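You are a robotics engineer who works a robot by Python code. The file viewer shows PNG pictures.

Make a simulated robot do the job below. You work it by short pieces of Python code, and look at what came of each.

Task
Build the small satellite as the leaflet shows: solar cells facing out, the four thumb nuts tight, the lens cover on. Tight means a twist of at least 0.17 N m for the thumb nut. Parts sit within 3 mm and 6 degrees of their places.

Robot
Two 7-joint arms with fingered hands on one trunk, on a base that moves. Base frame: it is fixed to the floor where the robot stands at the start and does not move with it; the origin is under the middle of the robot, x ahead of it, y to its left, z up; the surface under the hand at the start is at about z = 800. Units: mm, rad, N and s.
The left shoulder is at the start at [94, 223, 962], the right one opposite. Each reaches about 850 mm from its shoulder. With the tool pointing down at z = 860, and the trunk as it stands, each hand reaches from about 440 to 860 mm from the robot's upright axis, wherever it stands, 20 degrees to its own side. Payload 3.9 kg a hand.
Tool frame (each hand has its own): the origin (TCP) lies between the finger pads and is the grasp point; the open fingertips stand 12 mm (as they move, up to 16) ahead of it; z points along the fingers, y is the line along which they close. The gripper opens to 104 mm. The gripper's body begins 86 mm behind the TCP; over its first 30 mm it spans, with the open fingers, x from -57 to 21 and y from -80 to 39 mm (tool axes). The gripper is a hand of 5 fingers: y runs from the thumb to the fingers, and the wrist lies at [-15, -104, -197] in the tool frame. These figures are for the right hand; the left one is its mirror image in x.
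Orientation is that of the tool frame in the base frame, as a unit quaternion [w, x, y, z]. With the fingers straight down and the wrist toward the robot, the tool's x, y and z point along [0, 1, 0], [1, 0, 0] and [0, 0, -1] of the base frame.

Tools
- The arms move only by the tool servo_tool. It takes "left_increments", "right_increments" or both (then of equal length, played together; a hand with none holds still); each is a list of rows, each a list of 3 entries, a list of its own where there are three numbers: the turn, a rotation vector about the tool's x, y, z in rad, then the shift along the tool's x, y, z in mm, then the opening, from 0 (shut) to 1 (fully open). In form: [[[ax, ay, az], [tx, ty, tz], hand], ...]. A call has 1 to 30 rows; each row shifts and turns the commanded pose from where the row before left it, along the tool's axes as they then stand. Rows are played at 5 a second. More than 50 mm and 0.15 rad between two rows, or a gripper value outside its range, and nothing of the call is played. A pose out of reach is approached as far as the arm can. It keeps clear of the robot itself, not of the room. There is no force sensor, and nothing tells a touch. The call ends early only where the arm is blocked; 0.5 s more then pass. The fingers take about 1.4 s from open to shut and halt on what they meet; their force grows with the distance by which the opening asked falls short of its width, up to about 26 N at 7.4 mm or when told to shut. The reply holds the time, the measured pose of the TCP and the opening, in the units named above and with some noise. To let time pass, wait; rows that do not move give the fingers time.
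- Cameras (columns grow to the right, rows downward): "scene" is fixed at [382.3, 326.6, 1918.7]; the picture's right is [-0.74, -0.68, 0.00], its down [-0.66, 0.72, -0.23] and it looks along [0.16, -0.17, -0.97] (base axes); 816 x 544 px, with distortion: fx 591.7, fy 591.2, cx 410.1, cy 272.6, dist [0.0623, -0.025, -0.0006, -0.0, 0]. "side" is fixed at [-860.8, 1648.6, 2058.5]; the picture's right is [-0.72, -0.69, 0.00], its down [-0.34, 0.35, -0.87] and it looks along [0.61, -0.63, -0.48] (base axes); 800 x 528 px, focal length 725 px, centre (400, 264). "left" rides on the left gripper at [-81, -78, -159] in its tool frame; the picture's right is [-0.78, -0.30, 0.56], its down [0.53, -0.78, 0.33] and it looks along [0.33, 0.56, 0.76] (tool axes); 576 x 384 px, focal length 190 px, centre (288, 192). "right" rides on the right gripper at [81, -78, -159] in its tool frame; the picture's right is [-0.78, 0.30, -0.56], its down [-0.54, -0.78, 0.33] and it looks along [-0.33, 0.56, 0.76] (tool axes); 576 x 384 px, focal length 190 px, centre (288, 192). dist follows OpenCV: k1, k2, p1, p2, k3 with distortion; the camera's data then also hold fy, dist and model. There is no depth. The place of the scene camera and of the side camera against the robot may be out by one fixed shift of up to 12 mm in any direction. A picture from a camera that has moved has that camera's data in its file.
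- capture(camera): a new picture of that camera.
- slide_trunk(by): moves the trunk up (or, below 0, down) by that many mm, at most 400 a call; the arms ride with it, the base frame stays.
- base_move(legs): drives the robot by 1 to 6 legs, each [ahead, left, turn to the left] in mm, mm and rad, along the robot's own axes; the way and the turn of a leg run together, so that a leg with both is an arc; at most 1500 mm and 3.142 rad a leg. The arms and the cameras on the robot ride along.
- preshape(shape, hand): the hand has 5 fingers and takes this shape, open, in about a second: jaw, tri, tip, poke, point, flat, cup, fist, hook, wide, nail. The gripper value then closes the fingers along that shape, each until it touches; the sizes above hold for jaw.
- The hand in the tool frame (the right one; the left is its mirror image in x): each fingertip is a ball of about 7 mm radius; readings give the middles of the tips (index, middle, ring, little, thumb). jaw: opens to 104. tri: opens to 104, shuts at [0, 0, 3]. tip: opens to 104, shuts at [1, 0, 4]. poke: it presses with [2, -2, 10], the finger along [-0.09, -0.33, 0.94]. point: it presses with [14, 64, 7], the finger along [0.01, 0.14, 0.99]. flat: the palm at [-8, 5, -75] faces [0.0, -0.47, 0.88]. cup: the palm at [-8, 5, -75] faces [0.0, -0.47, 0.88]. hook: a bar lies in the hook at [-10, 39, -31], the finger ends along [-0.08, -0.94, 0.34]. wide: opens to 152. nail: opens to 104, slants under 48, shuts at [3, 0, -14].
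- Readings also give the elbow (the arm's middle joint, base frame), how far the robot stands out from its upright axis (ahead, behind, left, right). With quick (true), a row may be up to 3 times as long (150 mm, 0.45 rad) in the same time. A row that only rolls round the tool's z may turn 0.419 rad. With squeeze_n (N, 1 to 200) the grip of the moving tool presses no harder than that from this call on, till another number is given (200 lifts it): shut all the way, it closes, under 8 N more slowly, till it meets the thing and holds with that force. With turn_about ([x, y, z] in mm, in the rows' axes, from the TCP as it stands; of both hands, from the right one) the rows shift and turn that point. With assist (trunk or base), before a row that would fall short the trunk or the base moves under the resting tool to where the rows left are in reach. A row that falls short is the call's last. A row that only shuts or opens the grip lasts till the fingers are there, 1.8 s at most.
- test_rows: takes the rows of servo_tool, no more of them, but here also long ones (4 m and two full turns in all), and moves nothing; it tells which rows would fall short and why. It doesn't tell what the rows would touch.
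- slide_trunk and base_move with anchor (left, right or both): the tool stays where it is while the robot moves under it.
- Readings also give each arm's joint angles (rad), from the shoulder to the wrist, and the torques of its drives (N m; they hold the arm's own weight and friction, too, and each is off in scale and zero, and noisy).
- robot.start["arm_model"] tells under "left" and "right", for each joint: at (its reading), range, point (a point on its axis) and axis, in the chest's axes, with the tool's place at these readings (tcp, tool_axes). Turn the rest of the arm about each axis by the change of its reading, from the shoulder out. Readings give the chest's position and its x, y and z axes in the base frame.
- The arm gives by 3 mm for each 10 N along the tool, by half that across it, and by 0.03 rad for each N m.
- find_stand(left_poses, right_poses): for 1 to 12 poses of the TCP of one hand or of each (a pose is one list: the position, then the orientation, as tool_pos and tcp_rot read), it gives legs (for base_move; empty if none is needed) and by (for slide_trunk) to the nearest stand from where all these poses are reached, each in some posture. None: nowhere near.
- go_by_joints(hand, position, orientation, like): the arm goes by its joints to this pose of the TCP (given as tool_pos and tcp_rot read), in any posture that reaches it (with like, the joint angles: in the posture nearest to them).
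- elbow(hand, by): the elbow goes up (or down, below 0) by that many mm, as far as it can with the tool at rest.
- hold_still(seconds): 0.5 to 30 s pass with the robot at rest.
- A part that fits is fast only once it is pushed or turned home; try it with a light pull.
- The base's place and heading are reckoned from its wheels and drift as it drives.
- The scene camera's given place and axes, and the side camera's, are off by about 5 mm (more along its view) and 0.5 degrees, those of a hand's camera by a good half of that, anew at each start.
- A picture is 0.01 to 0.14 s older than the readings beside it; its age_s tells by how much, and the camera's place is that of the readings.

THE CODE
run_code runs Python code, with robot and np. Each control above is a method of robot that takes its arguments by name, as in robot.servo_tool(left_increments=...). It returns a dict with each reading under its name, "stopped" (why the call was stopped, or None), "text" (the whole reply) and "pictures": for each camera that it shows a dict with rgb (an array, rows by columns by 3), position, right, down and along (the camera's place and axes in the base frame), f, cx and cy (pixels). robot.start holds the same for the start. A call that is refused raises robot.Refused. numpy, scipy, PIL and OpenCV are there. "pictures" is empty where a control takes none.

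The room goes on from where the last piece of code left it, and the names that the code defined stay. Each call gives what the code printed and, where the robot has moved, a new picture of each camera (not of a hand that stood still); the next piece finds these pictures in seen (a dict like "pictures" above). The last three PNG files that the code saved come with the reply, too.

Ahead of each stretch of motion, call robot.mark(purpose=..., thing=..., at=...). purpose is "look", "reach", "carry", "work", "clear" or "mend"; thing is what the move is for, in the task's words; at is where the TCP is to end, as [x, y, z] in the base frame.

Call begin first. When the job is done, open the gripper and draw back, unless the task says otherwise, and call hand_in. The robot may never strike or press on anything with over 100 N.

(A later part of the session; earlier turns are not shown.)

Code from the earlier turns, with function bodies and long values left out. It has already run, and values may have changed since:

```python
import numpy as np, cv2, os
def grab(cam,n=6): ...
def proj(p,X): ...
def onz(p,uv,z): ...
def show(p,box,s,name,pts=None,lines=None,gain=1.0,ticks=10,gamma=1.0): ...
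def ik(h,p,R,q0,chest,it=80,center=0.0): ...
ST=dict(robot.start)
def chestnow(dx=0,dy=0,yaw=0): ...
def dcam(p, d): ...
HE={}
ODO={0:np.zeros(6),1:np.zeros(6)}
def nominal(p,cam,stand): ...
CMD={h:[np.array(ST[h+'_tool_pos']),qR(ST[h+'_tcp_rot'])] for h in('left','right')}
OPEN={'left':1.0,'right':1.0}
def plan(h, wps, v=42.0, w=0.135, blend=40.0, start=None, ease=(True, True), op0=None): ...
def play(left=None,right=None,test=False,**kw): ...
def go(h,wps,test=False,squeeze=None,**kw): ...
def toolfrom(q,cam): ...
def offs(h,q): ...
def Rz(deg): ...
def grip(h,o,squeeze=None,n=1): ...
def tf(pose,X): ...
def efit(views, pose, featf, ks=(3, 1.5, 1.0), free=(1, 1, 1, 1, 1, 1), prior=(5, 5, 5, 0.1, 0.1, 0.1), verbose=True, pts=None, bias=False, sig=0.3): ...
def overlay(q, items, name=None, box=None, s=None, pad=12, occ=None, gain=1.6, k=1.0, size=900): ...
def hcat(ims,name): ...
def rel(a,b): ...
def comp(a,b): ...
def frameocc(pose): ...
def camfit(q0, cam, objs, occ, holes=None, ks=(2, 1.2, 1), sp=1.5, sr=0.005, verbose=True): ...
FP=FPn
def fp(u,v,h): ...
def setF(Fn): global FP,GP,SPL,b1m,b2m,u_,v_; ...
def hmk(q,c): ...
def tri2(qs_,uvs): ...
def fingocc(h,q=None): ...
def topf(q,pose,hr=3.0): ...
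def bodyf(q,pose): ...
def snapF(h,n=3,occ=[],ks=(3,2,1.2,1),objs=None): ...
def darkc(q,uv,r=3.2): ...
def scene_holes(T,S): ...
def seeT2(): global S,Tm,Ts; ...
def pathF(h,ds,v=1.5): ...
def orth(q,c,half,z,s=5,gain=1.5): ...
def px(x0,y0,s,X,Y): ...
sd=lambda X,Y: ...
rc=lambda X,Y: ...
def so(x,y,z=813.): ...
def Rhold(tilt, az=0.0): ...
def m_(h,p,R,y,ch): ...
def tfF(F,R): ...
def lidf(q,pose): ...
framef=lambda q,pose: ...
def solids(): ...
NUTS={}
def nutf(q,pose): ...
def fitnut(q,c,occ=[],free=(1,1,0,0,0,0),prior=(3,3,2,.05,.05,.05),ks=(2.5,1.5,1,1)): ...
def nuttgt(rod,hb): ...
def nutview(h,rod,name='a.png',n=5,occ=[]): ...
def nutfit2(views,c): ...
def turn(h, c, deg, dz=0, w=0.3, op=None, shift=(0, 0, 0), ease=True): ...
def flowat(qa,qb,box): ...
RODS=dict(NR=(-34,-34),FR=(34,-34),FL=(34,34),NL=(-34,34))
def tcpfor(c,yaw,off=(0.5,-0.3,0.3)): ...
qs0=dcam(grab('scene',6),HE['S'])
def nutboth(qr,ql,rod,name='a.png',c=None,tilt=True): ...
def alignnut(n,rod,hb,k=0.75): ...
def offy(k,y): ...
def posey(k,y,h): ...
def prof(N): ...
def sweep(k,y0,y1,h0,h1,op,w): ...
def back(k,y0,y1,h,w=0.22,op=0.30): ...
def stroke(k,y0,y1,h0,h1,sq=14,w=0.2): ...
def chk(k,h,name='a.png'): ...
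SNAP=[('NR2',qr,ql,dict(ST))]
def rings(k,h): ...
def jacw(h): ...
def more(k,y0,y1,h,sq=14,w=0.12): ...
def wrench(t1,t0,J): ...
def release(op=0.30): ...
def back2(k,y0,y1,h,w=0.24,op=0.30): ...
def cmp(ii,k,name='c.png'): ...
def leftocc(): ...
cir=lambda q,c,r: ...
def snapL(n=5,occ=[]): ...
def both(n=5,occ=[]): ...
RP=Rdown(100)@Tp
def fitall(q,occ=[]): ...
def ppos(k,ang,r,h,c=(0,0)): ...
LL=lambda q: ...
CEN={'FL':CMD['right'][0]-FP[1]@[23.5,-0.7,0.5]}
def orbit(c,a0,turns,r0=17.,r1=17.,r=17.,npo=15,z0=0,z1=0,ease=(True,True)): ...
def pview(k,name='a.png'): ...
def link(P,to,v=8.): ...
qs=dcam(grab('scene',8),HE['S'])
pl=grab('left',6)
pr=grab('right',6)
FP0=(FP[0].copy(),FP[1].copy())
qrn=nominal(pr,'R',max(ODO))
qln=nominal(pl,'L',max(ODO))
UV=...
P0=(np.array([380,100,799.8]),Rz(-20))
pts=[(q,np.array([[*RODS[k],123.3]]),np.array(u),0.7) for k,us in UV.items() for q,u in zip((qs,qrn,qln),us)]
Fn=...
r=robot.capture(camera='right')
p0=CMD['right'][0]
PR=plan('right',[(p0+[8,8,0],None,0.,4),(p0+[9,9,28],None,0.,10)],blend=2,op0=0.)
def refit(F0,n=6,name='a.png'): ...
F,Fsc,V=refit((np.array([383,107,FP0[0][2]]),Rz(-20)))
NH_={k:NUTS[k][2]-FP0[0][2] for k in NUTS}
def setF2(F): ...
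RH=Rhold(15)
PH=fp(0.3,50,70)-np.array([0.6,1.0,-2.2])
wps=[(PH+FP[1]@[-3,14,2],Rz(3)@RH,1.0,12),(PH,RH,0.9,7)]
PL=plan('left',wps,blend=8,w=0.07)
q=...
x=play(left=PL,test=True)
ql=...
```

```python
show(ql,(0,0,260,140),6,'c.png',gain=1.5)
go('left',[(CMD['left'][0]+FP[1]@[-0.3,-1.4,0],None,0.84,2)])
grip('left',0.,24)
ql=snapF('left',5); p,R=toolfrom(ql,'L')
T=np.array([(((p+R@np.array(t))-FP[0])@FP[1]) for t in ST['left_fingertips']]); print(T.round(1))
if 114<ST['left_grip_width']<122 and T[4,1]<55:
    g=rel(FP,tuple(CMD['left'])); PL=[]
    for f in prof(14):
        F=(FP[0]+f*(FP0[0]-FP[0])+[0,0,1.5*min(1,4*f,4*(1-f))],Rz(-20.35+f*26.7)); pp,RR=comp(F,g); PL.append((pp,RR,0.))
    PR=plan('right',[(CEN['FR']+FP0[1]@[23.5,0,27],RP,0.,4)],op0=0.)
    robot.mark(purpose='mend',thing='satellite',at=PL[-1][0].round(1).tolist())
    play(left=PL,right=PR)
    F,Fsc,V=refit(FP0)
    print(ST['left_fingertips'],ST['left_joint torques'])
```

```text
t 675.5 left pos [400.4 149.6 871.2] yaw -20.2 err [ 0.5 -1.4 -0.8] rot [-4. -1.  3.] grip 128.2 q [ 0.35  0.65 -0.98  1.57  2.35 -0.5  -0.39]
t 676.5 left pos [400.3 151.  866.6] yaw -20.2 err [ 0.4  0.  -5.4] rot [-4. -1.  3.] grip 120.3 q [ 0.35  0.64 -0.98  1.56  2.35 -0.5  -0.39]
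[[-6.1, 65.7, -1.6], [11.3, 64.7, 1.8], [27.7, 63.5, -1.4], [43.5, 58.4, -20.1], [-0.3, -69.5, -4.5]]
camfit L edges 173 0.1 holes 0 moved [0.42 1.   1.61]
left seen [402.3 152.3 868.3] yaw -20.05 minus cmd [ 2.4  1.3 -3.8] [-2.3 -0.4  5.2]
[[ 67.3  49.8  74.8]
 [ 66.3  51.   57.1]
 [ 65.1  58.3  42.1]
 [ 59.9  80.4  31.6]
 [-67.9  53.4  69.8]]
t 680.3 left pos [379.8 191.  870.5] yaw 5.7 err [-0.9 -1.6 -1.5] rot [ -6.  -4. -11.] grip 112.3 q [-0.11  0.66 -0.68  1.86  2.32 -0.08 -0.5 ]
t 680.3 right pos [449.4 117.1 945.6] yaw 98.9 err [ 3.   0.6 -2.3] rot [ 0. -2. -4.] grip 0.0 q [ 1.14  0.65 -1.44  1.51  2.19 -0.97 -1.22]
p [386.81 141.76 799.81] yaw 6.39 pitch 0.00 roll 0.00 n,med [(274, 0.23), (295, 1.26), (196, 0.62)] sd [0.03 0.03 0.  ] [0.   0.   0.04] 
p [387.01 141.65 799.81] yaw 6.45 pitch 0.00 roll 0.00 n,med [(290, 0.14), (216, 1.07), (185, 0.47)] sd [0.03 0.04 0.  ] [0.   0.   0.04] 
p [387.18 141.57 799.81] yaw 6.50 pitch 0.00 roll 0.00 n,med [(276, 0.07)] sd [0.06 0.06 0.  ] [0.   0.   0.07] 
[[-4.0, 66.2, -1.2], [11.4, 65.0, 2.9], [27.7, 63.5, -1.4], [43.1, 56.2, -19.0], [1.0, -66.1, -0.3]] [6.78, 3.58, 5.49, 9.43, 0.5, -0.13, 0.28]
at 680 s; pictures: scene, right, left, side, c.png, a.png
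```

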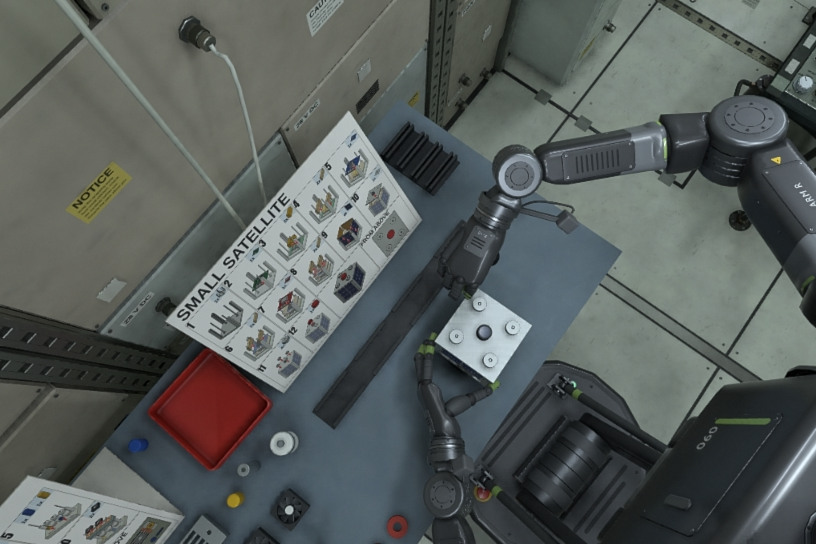

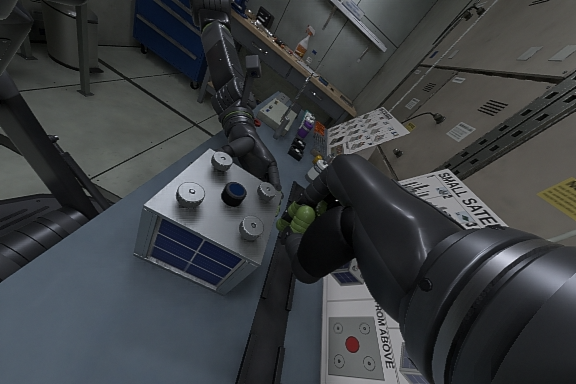

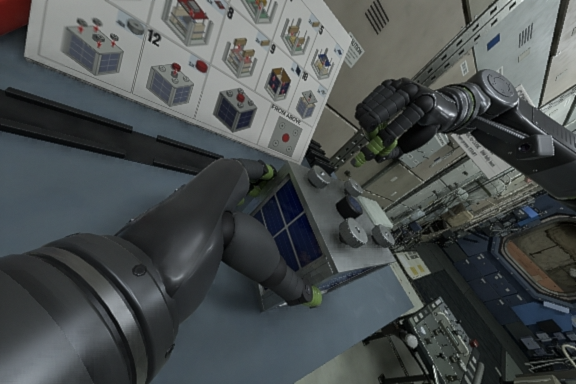

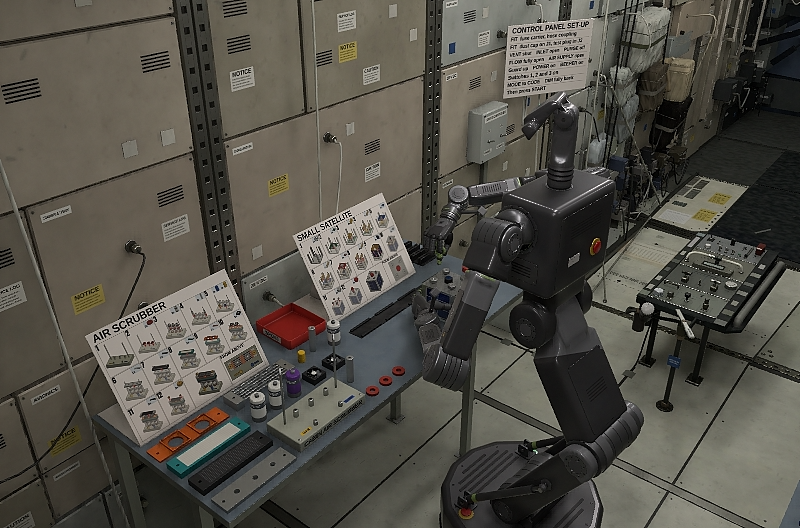

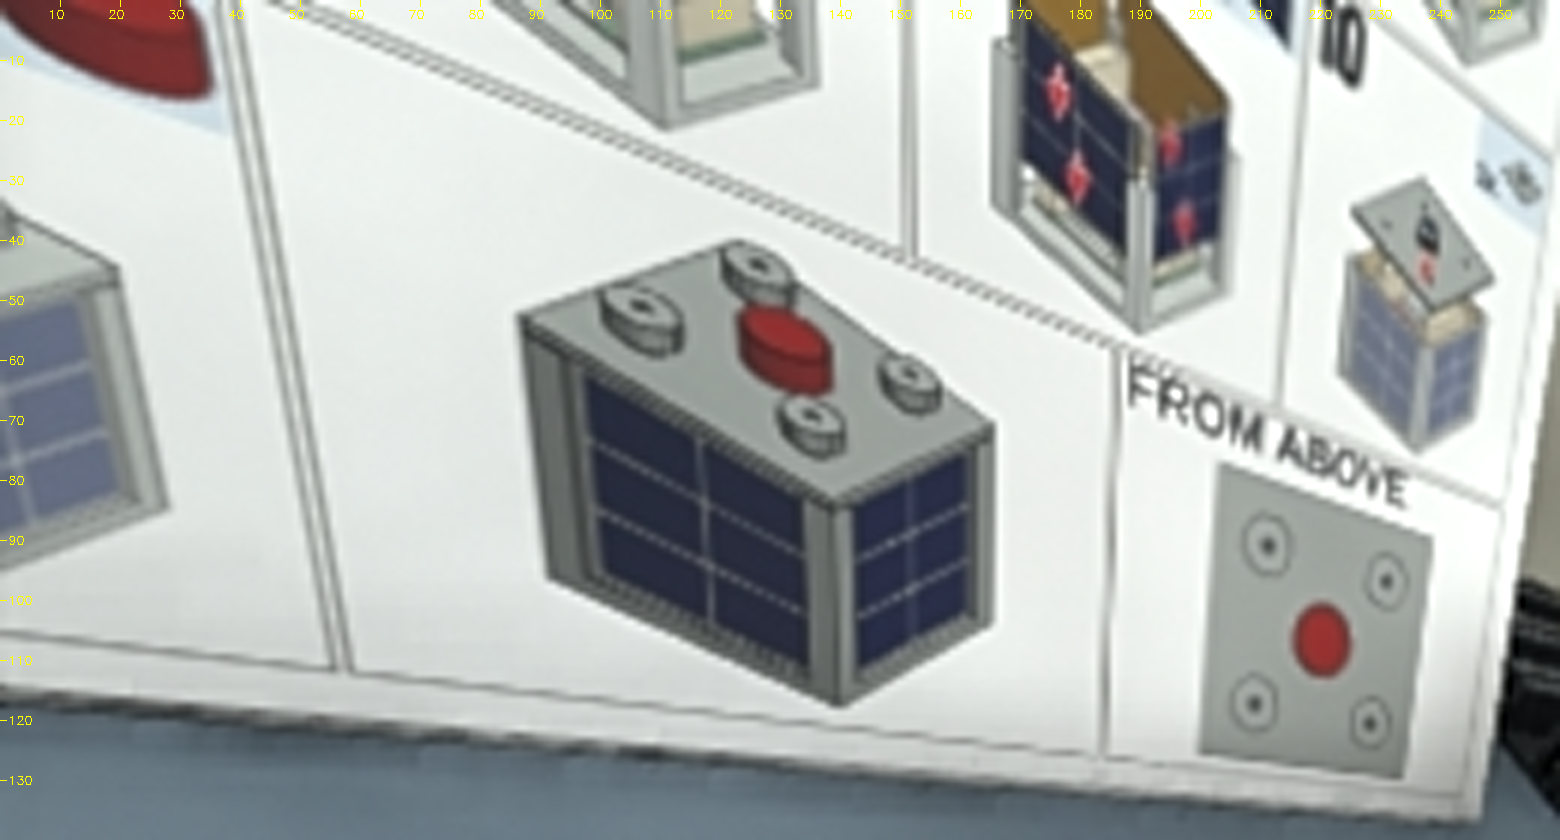

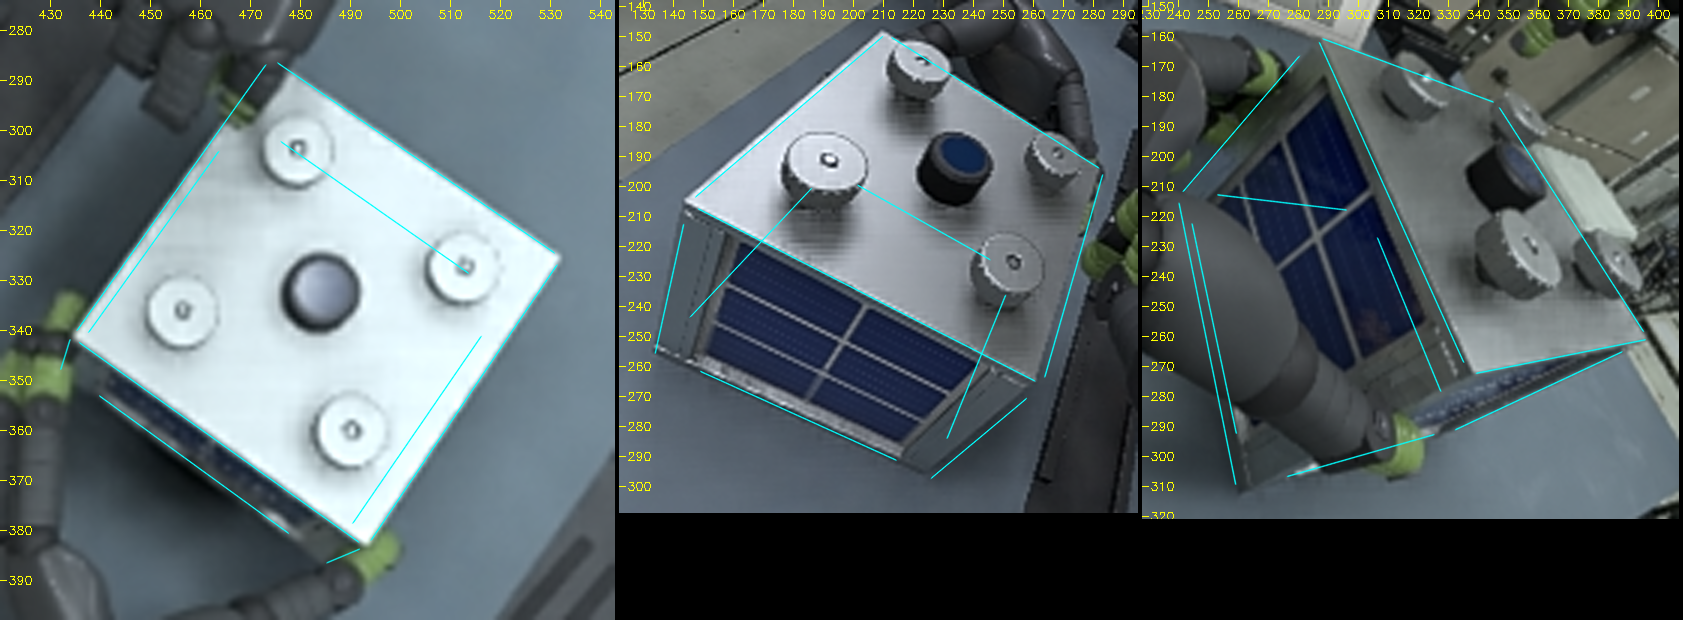

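```python
setF2((np.array([387.25,141.75,FP0[0][2]]),Rz(6.47)))
dF=FP[0]-FP0[0]; CEN['FR']=CEN['FR']+dF
pt=CEN['FR']+FP[1]@[23.5,0,0.8]
robot.mark(purpose='reach',thing='thumb nut',at=pt.round(1).tolist())
PL=plan('left',[(CMD['left'][0]+[0,-0.8,-1.3],Rz(-0.3)@CMD['left'][1],None,0.5)])
PR=plan('right',[(pt+[0,0,12],RP,0.,8),(pt,RP,0.,6)],blend=5,op0=0.)
play(left=PL,right=PR); t0=ST['right_joint torques']; print(ST['left_joint torques'])
QL0=snapF('left',6,ks=(4,3,2,1.2,1))
def snapL(n=5,occ=[]):
    p=grab('left',n); q={k:v for k,v in QL0.items() if k!='spl'}; q['rgb']=p['rgb']; q['f32']=p['f32']; q['st']=dict(ST)
    q2=camfit(q,'L',[(FP,framef)],hmk(q,'L')+frameocc(FP)+solids()+occ,ks=(2.5,1.5,1.2,1),sp=1.0,sr=.004); q2['st']=q['st']; offs('left',q2); return q2
qr,ql=pview('FR'); o=fitall(qr,fingocc('right',qr)[:2])
print([s[0] for s in SNAP])
def sink(qa,qb,k,h=121):
    # sink of nut k between two left pictures, with the body's own shift taken out
    def box(q,P,pad): u=proj(q,P); return tuple(np.r_[u.min(0)-pad,u.max(0)+pad].astype(int))
    a=np.linspace(0,6.28,20); P=fp(*RODS[k],h)+12*np.c_[np.cos(a),np.sin(a),0*a]; b=box(qa,np.r_[P,P-[0,0,7]],0)
    c=fp(*RODS[k],h)[None]; d0=(proj(qb,c)-proj(qa,c))[0]; f,cc=flowat(qa,qb,b); e=(proj(qb,c-[0,0,1])-proj(qb,c))[0]
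    L=fp(0,0,114)[None]; fl,_=flowat(qa,qb,tuple(np.r_[proj(qa,L)[0]-15,proj(qa,L)[0]+15].astype(int))); d0=d0+fl-(proj(qb,L)-proj(qa,L))[0]
    s=(f-d0)@e/(e@e); print(k,'sank %.2f'%s,'side',((f-d0)-s*e).round(2),cc); return s
names=[s[0] for s in SNAP]; i1=names.index('pk1')
for j in(i1+1,i1+2,i1+3,-1): sink(SNAP[i1][2],SNAP[j][2],'FL') if j>0 else None
```

```text
t 681.9 left pos [381.  192.9 868.8] yaw 5.7 err [ 0.3  1.1 -1.9] rot [-2. -4. -6.] grip 112.3 q [-0.11  0.66 -0.68  1.86  2.32 -0.08 -0.5 ]
t 681.9 right pos [449.7 113.1 919.7] yaw 98.9 err [ 2.2  0.3 -2. ] rot [ 0. -2. -4.] grip 0.0 q [ 1.09  0.63 -1.43  1.47  2.18 -0.97 -1.28]
[5.72, 2.23, 4.8, 9.16, 0.42, -0.36, 0.22]
camfit L edges 146 0.12 holes 0 moved [0.55 1.7  0.01]
left seen [381.4 193.2 869. ] yaw 5.60 minus cmd [ 0.7  1.3 -1.7] [-2.6 -1.7 -7.9]
camfit R edges 234 0.1 holes 0 moved [ 1.53 -1.24  2.17]
right seen [450.4 111.7 921.9] yaw 99.07 minus cmd [ 2.9 -1.1  0.3] [ 0.2 -6.6 -2.3]
tip rel rod [ 22.   -2.5 119. ] [ 3.  -0.5  3.4]
camfit L edges 143 0.11 holes 0 moved [-0.01  0.38  0.29]
left seen [381.3 193.5 869.2] yaw 5.58 minus cmd [ 0.6  1.7 -1.5] [-2.4 -1.5 -8.2]
NR [  0.19  -0.87 122.25]
FR [ -0.84   0.09 123.3 ]
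FL [ -0.3    2.12 120.  ]
NL [ -0.79   0.61 123.7 ]
['NR2', 'NR2b', 'NR3', 'NR3c', 'NRpull', 'NR3d', 'NR3e', 'NR4', 'NR4d', 'NR4b', 'NR5', 'FR0', 'FR1', 'FR2', 'FLa', 'FL2', 'pk0', 'pk1', 'FL', 'FL', 'FL', 'FR', 'FR']
FL sank 0.34 side [0.32 0.35] 0.915
FL sank 1.53 side [0.54 0.58] 0.898
FL sank 2.58 side [0.86 0.91] 0.877
at 682 s; pictures: scene, right, side, a.png
```

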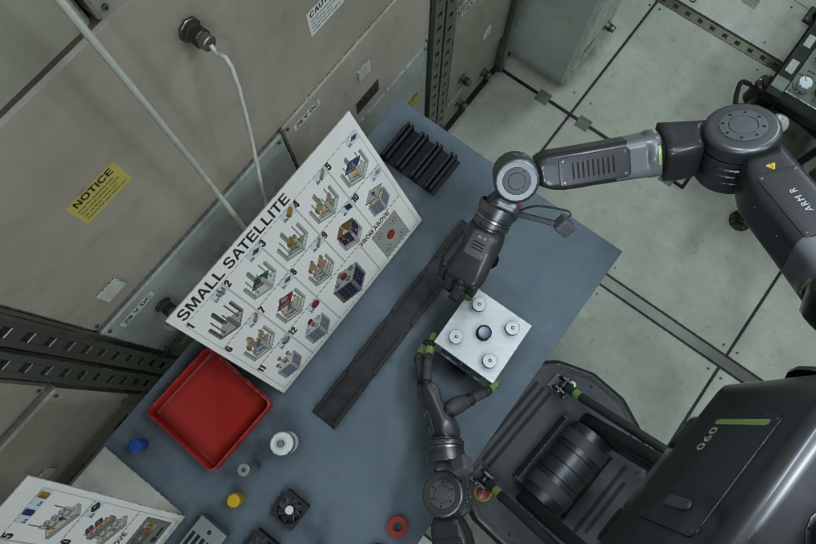

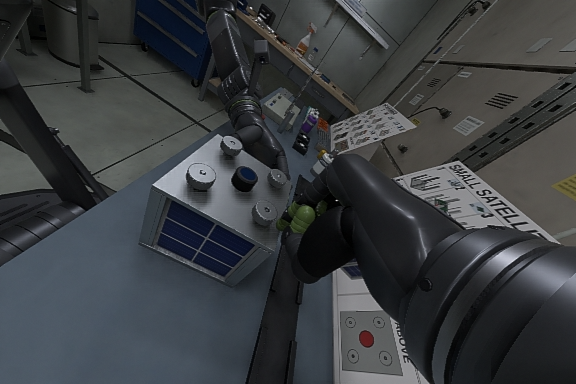

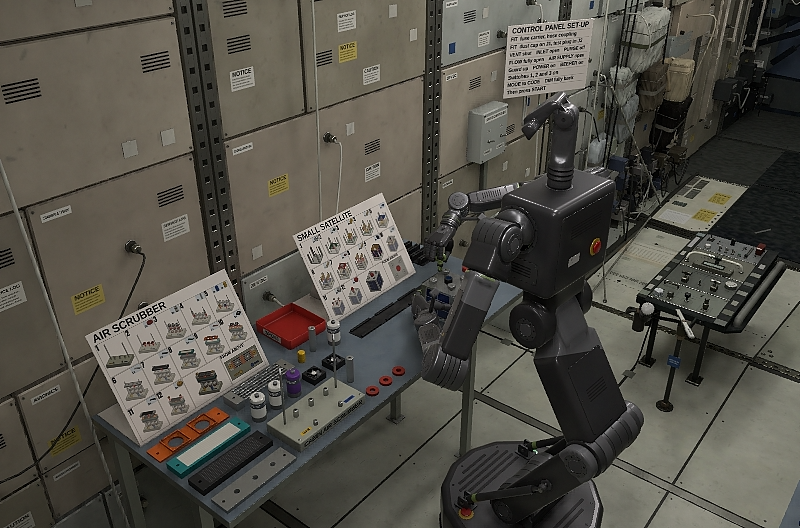

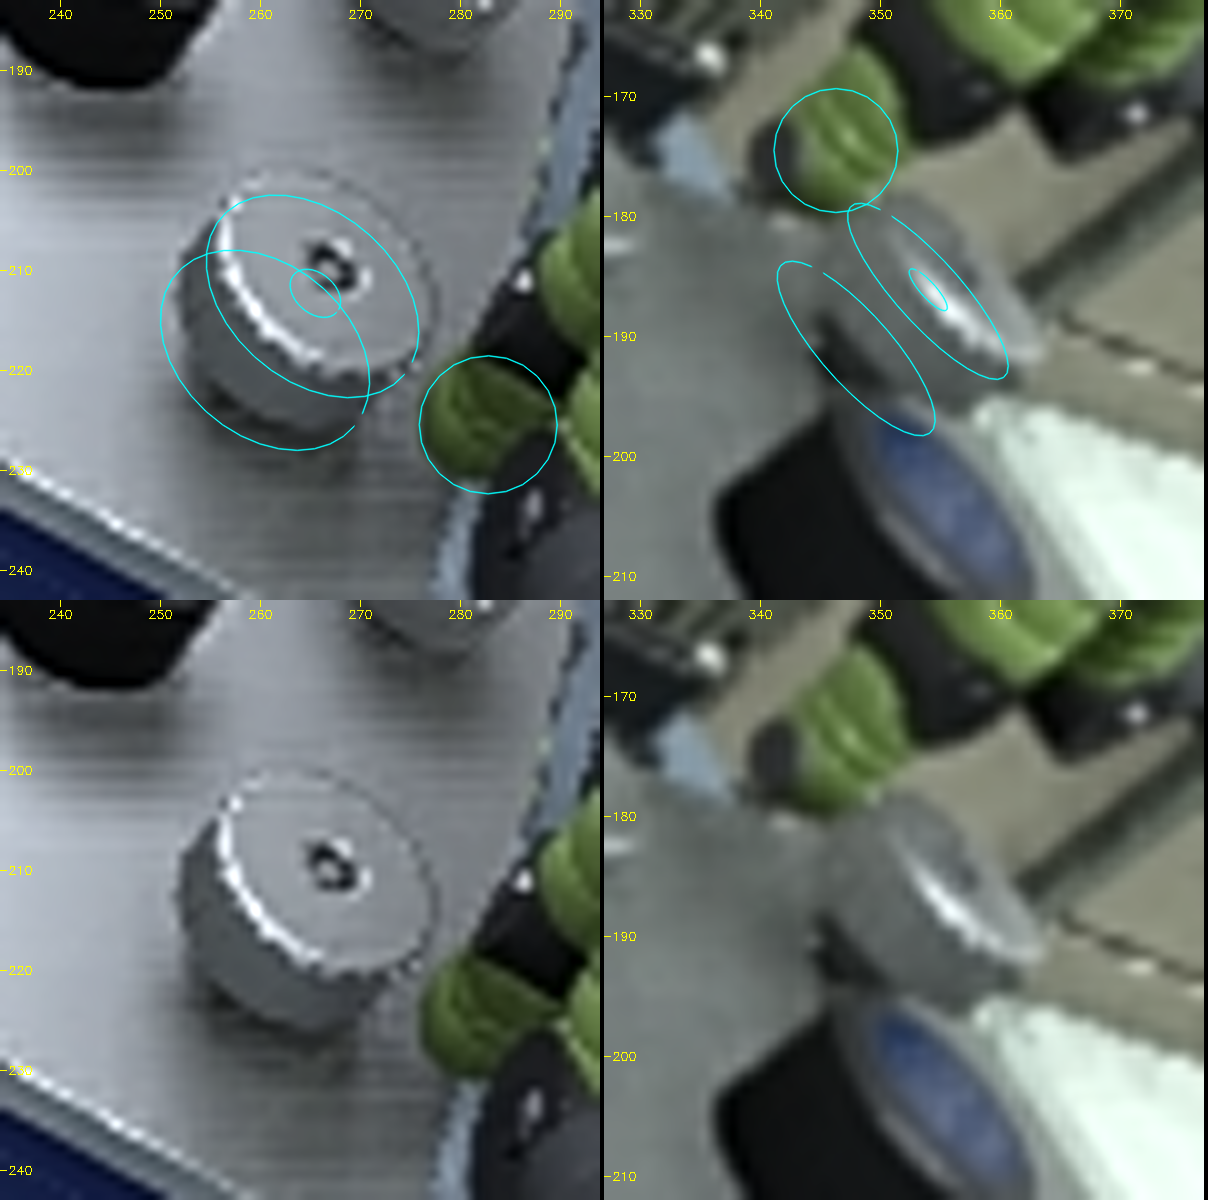

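```python
CEN['FR']=CMD['right'][0]-FP[1]@[22.7,-1.1,0.3]; iFR=len(SNAP)-1
robot.mark(purpose='work',thing='thumb nut',at=CEN['FR'].round(1).tolist())
play(right=orbit(CEN['FR'],0,2.0,r0=22.7,r=14.8,r1=14.8,z0=0.3))
wrench(ST['right_joint torques'],t0,jacw('right'))
qr,ql=pview('FR'); sink(SNAP[iFR][2],ql,'FR',122); print(ST['left_fingertips'])
```

```text
t 688.2 right pos [443.1 112.9 919.4] yaw 98.9 err [ 3.6 -0.1 -2. ] rot [ 0. -2. -4.] grip 0.0 q [ 1.09  0.65 -1.44  1.5   2.18 -0.95 -1.27]
F [-2.  -3.   0.6] M [ 0.031 -0.044 -0.103] cw twist 0.103 +- 0.097
camfit R edges 224 0.09 holes 0 moved [-0.26  1.28  0.92]
right seen [443.7 114.2 920.4] yaw 98.70 minus cmd [ 4.2  1.2 -1. ] [ 0.2 -4.4 -8.1]
tip rel rod [ 16.2   2.5 118. ] [2.4 1.4 3.4]
camfit L edges 142 0.1 holes 0 moved [0.6  0.89 0.26]
left seen [382.1 194.2 869.2] yaw 5.57 minus cmd [ 1.4  2.3 -1.5] [-1.5 -3.1 -8.3]
FR sank 0.92 side [0.42 0.52] 0.866
[[-6.7, 63.9, -0.9], [12.1, 63.6, 3.3], [27.3, 63.1, -0.6], [43.1, 56.2, -19.0], [0.2, -66.7, -2.0]]
at 688 s; pictures: scene, right, side, a.png
```

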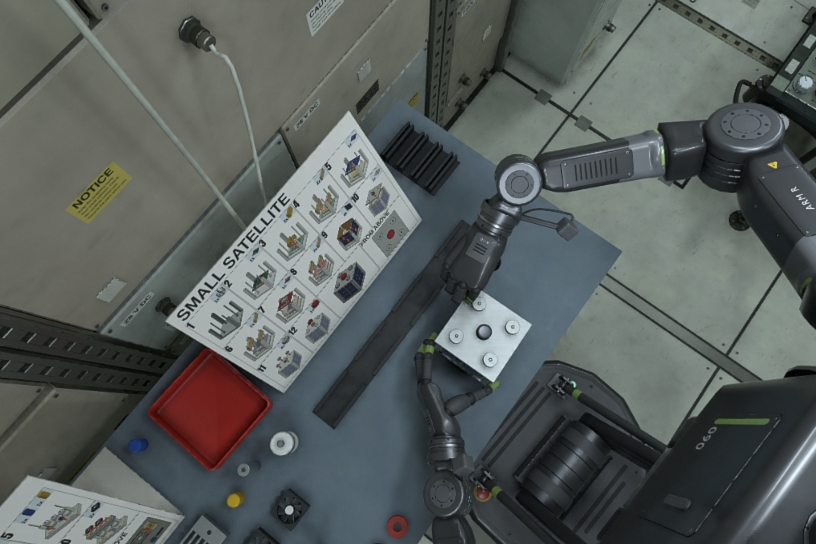

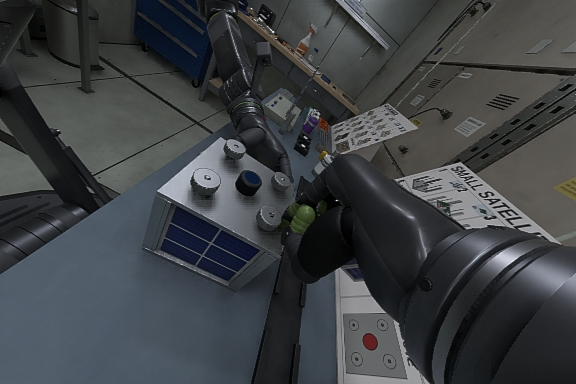

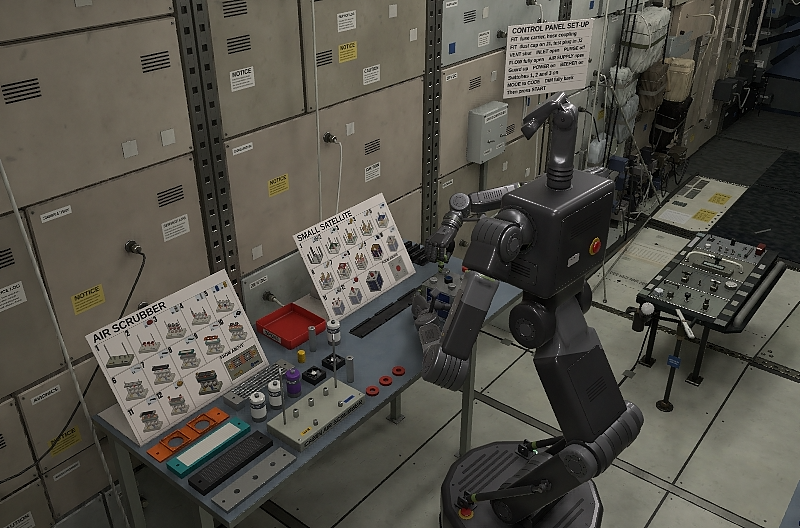

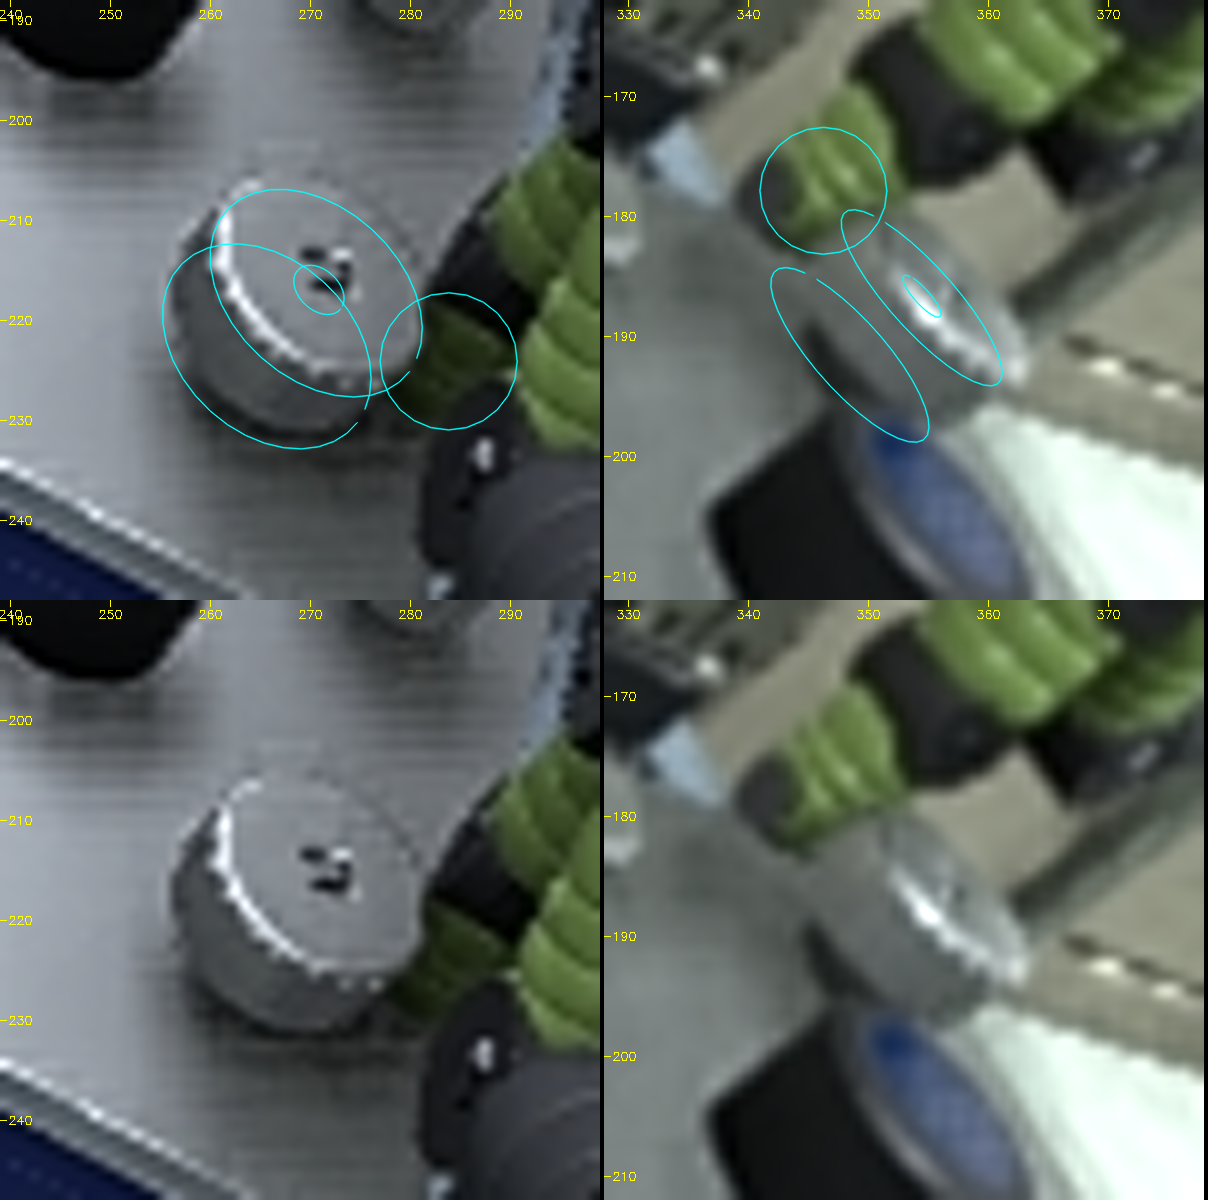

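```python
play(right=orbit(CEN['FR'],0,2.0,r0=14.8,r=14.8,r1=14.8))
wrench(ST['right_joint torques'],t0,jacw('right'))
qr,ql=pview('FR'); sink(SNAP[iFR][2],ql,'FR',122); sink(SNAP[-2][2],ql,'FR',122); print(ST['left_fingertips'])
```

```text
t 695.5 right pos [443.  111.8 920.3] yaw 98.9 err [ 3.5 -1.2 -1.1] rot [ 0. -4. -4.] grip 0.0 q [ 1.1   0.65 -1.45  1.5   2.19 -0.95 -1.28]
F [-1.7 -2.3 -0.2] M [ 0.042 -0.008 -0.012] cw twist 0.012 +- 0.097
camfit R edges 221 0.11 holes 0 moved [-0.61  1.86  0.48]
right seen [443.9 113.8 920.9] yaw 98.38 minus cmd [ 4.4  0.8 -0.5] [ -1.   -4.7 -13.6]
tip rel rod [ 16.6   3.5 117.7] [2.  2.4 4.6]
camfit L edges 138 0.1 holes 0 moved [ 2.07  2.52 -0.13]
left seen [382.9 195.  869.1] yaw 5.20 minus cmd [ 2.2  3.2 -1.6] [ -3.   -4.2 -14.8]
FR sank 2.20 side [0.3  0.38] 0.763
FR sank 0.98 side [0.33 0.42] 0.855
[[-4.9, 63.7, 0.3], [12.3, 63.2, 2.1], [27.8, 61.8, 0.0], [43.1, 56.2, -19.0], [0.2, -66.7, -2.0]]
at 696 s; pictures: scene, side, a.png
```

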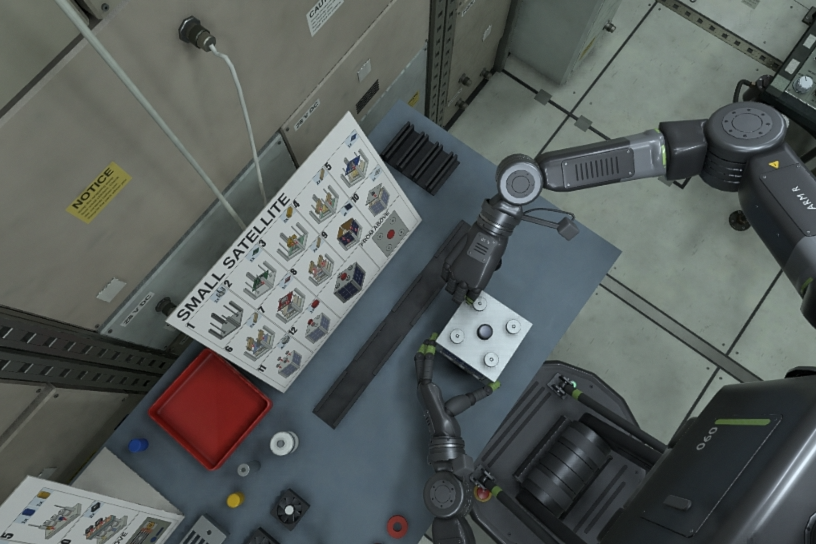

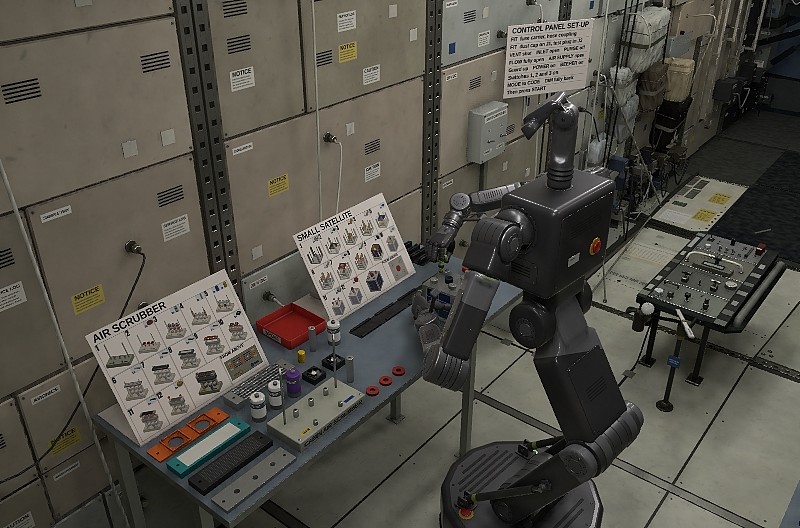

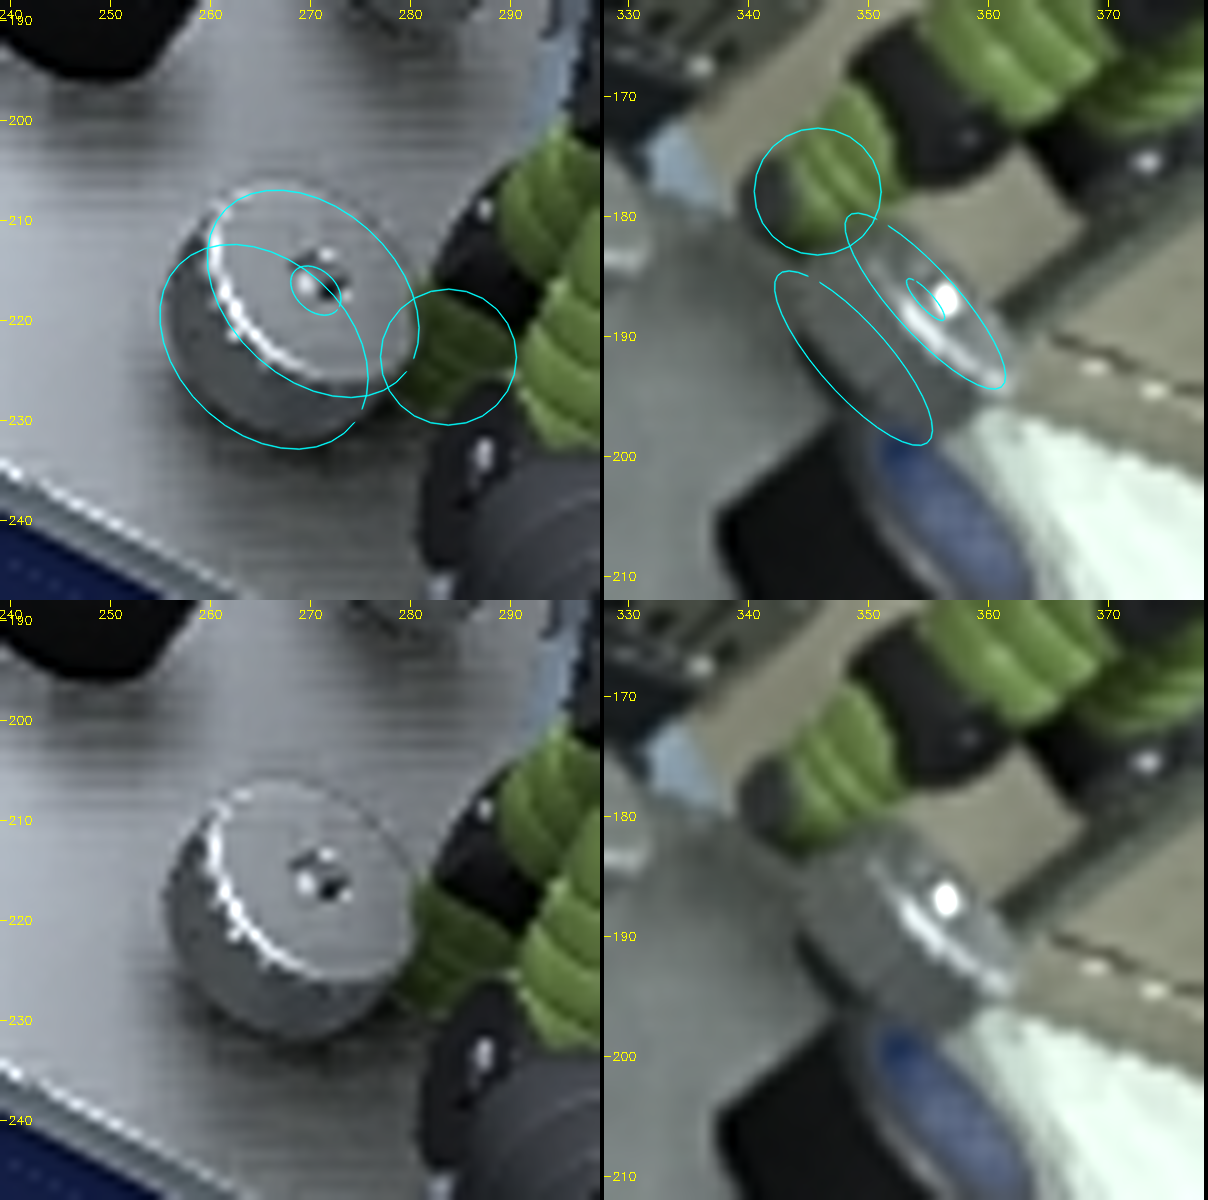

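```python
def pol(c,a,r,z=0): a=np.radians(a); return c+FP[1]@[r*np.cos(a),r*np.sin(a),z]
NH_['FR']=121.2; NH_['FL']=120.8
CEN['NR']=CEN['FR']+FP[1]@[-68,-0.8,0]
robot.mark(purpose='reach',thing='thumb nut',at=pol(CEN['NR'],270,23).round(1).tolist())
c=CEN['FR']
go('right',[(pol(c,3,23.5),RP,0.,5),(pol(c,-40,27),RP,0.,10),(pol(c,-90,26),RP,0.,12),(pol(CEN['NR'],270,23.5,0.3),RP,0.,12)],blend=[2,12,12],op0=0.)
t0=ST['right_joint torques']
F,Fsc,V=refit(FP,name='b.png'); setF2((Fsc[0]+[0.08,0.2,0],Fsc[1]))
QL0=snapF('left',6,ks=(4,3,2,1.2,1)); p,R=toolfrom(QL0,'L'); print(np.array([(((p+R@np.array(t))-FP[0])@FP[1]) for t in ST['left_fingertips']]).round(1))
qr,ql=pview('NR'); o=fitall(qr,fingocc('right',qr)[:2]); p,R=toolfrom(qr,'R'); print('finger - nut',((p-o['NR'][0])@FP[1]-(np.array([27.2,0.4,0])@FP0[1]-[23.5,-0.7,0])).round(1))
```

```text
t 698.9 right pos [363.9  79.1 919.3] yaw 99.0 err [ 3.9 -0.4 -2.4] rot [ 2. -2. -2.] grip 0.0 q [ 1.03  0.87 -1.47  1.83  2.12 -0.83 -1.21]
p [386.65 140.02 799.81] yaw 7.33 pitch 0.00 roll 0.00 n,med [(316, 0.16), (191, 0.97), (177, 0.43)] sd [0.03 0.04 0.  ] [0.   0.   0.04] 
p [386.72 140.07 799.81] yaw 7.33 pitch 0.00 roll 0.00 n,med [(299, 0.11), (181, 0.9), (160, 0.39)] sd [0.03 0.05 0.  ] [0.   0.   0.04] 
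p [386.85 139.94 799.81] yaw 7.28 pitch 0.00 roll 0.00 n,med [(272, 0.07)] sd [0.05 0.06 0.  ] [0.   0.   0.07] 
camfit L edges 145 0.11 holes 0 moved [ 0.53  1.34 -0.02]
left seen [381.7 193.7 869.6] yaw 5.92 minus cmd [ 1.   1.9 -1.1] [-1.2 -4.7 -2.3]
[[ 65.2  50.7  74.8]
 [ 64.9  53.4  57.7]
 [ 63.7  59.5  43.2]
 [ 58.6  81.9  33.3]
 [-65.3  57.5  69.2]]
camfit R edges 172 0.09 holes 0 moved [ 1.81 -0.06 -1.  ]
right seen [365.1  79.9 920.5] yaw 98.92 minus cmd [ 5.1  0.4 -1.1] [ 1.6 -2.1 -3.5]
tip rel rod [  2.5 -23.3 118.6] [ 2.  -1.   2.1]
camfit L edges 144 0.08 holes 0 moved [0.01 0.17 0.41]
left seen [381.6 194.  869.8] yaw 5.91 minus cmd [ 0.9  2.2 -0.9] [ 0.3 -4.2 -2.4]
NR [ -0.61  -0.59 122.25]
FR [  3.2    2.89 121.2 ]
FL [  1.7    2.85 120.8 ]
NL [ -0.6   -0.43 123.7 ]
finger - nut [  1.7 -20.5  -1.5]
at 699 s; pictures: scene, right, side, b.png, a.png
```

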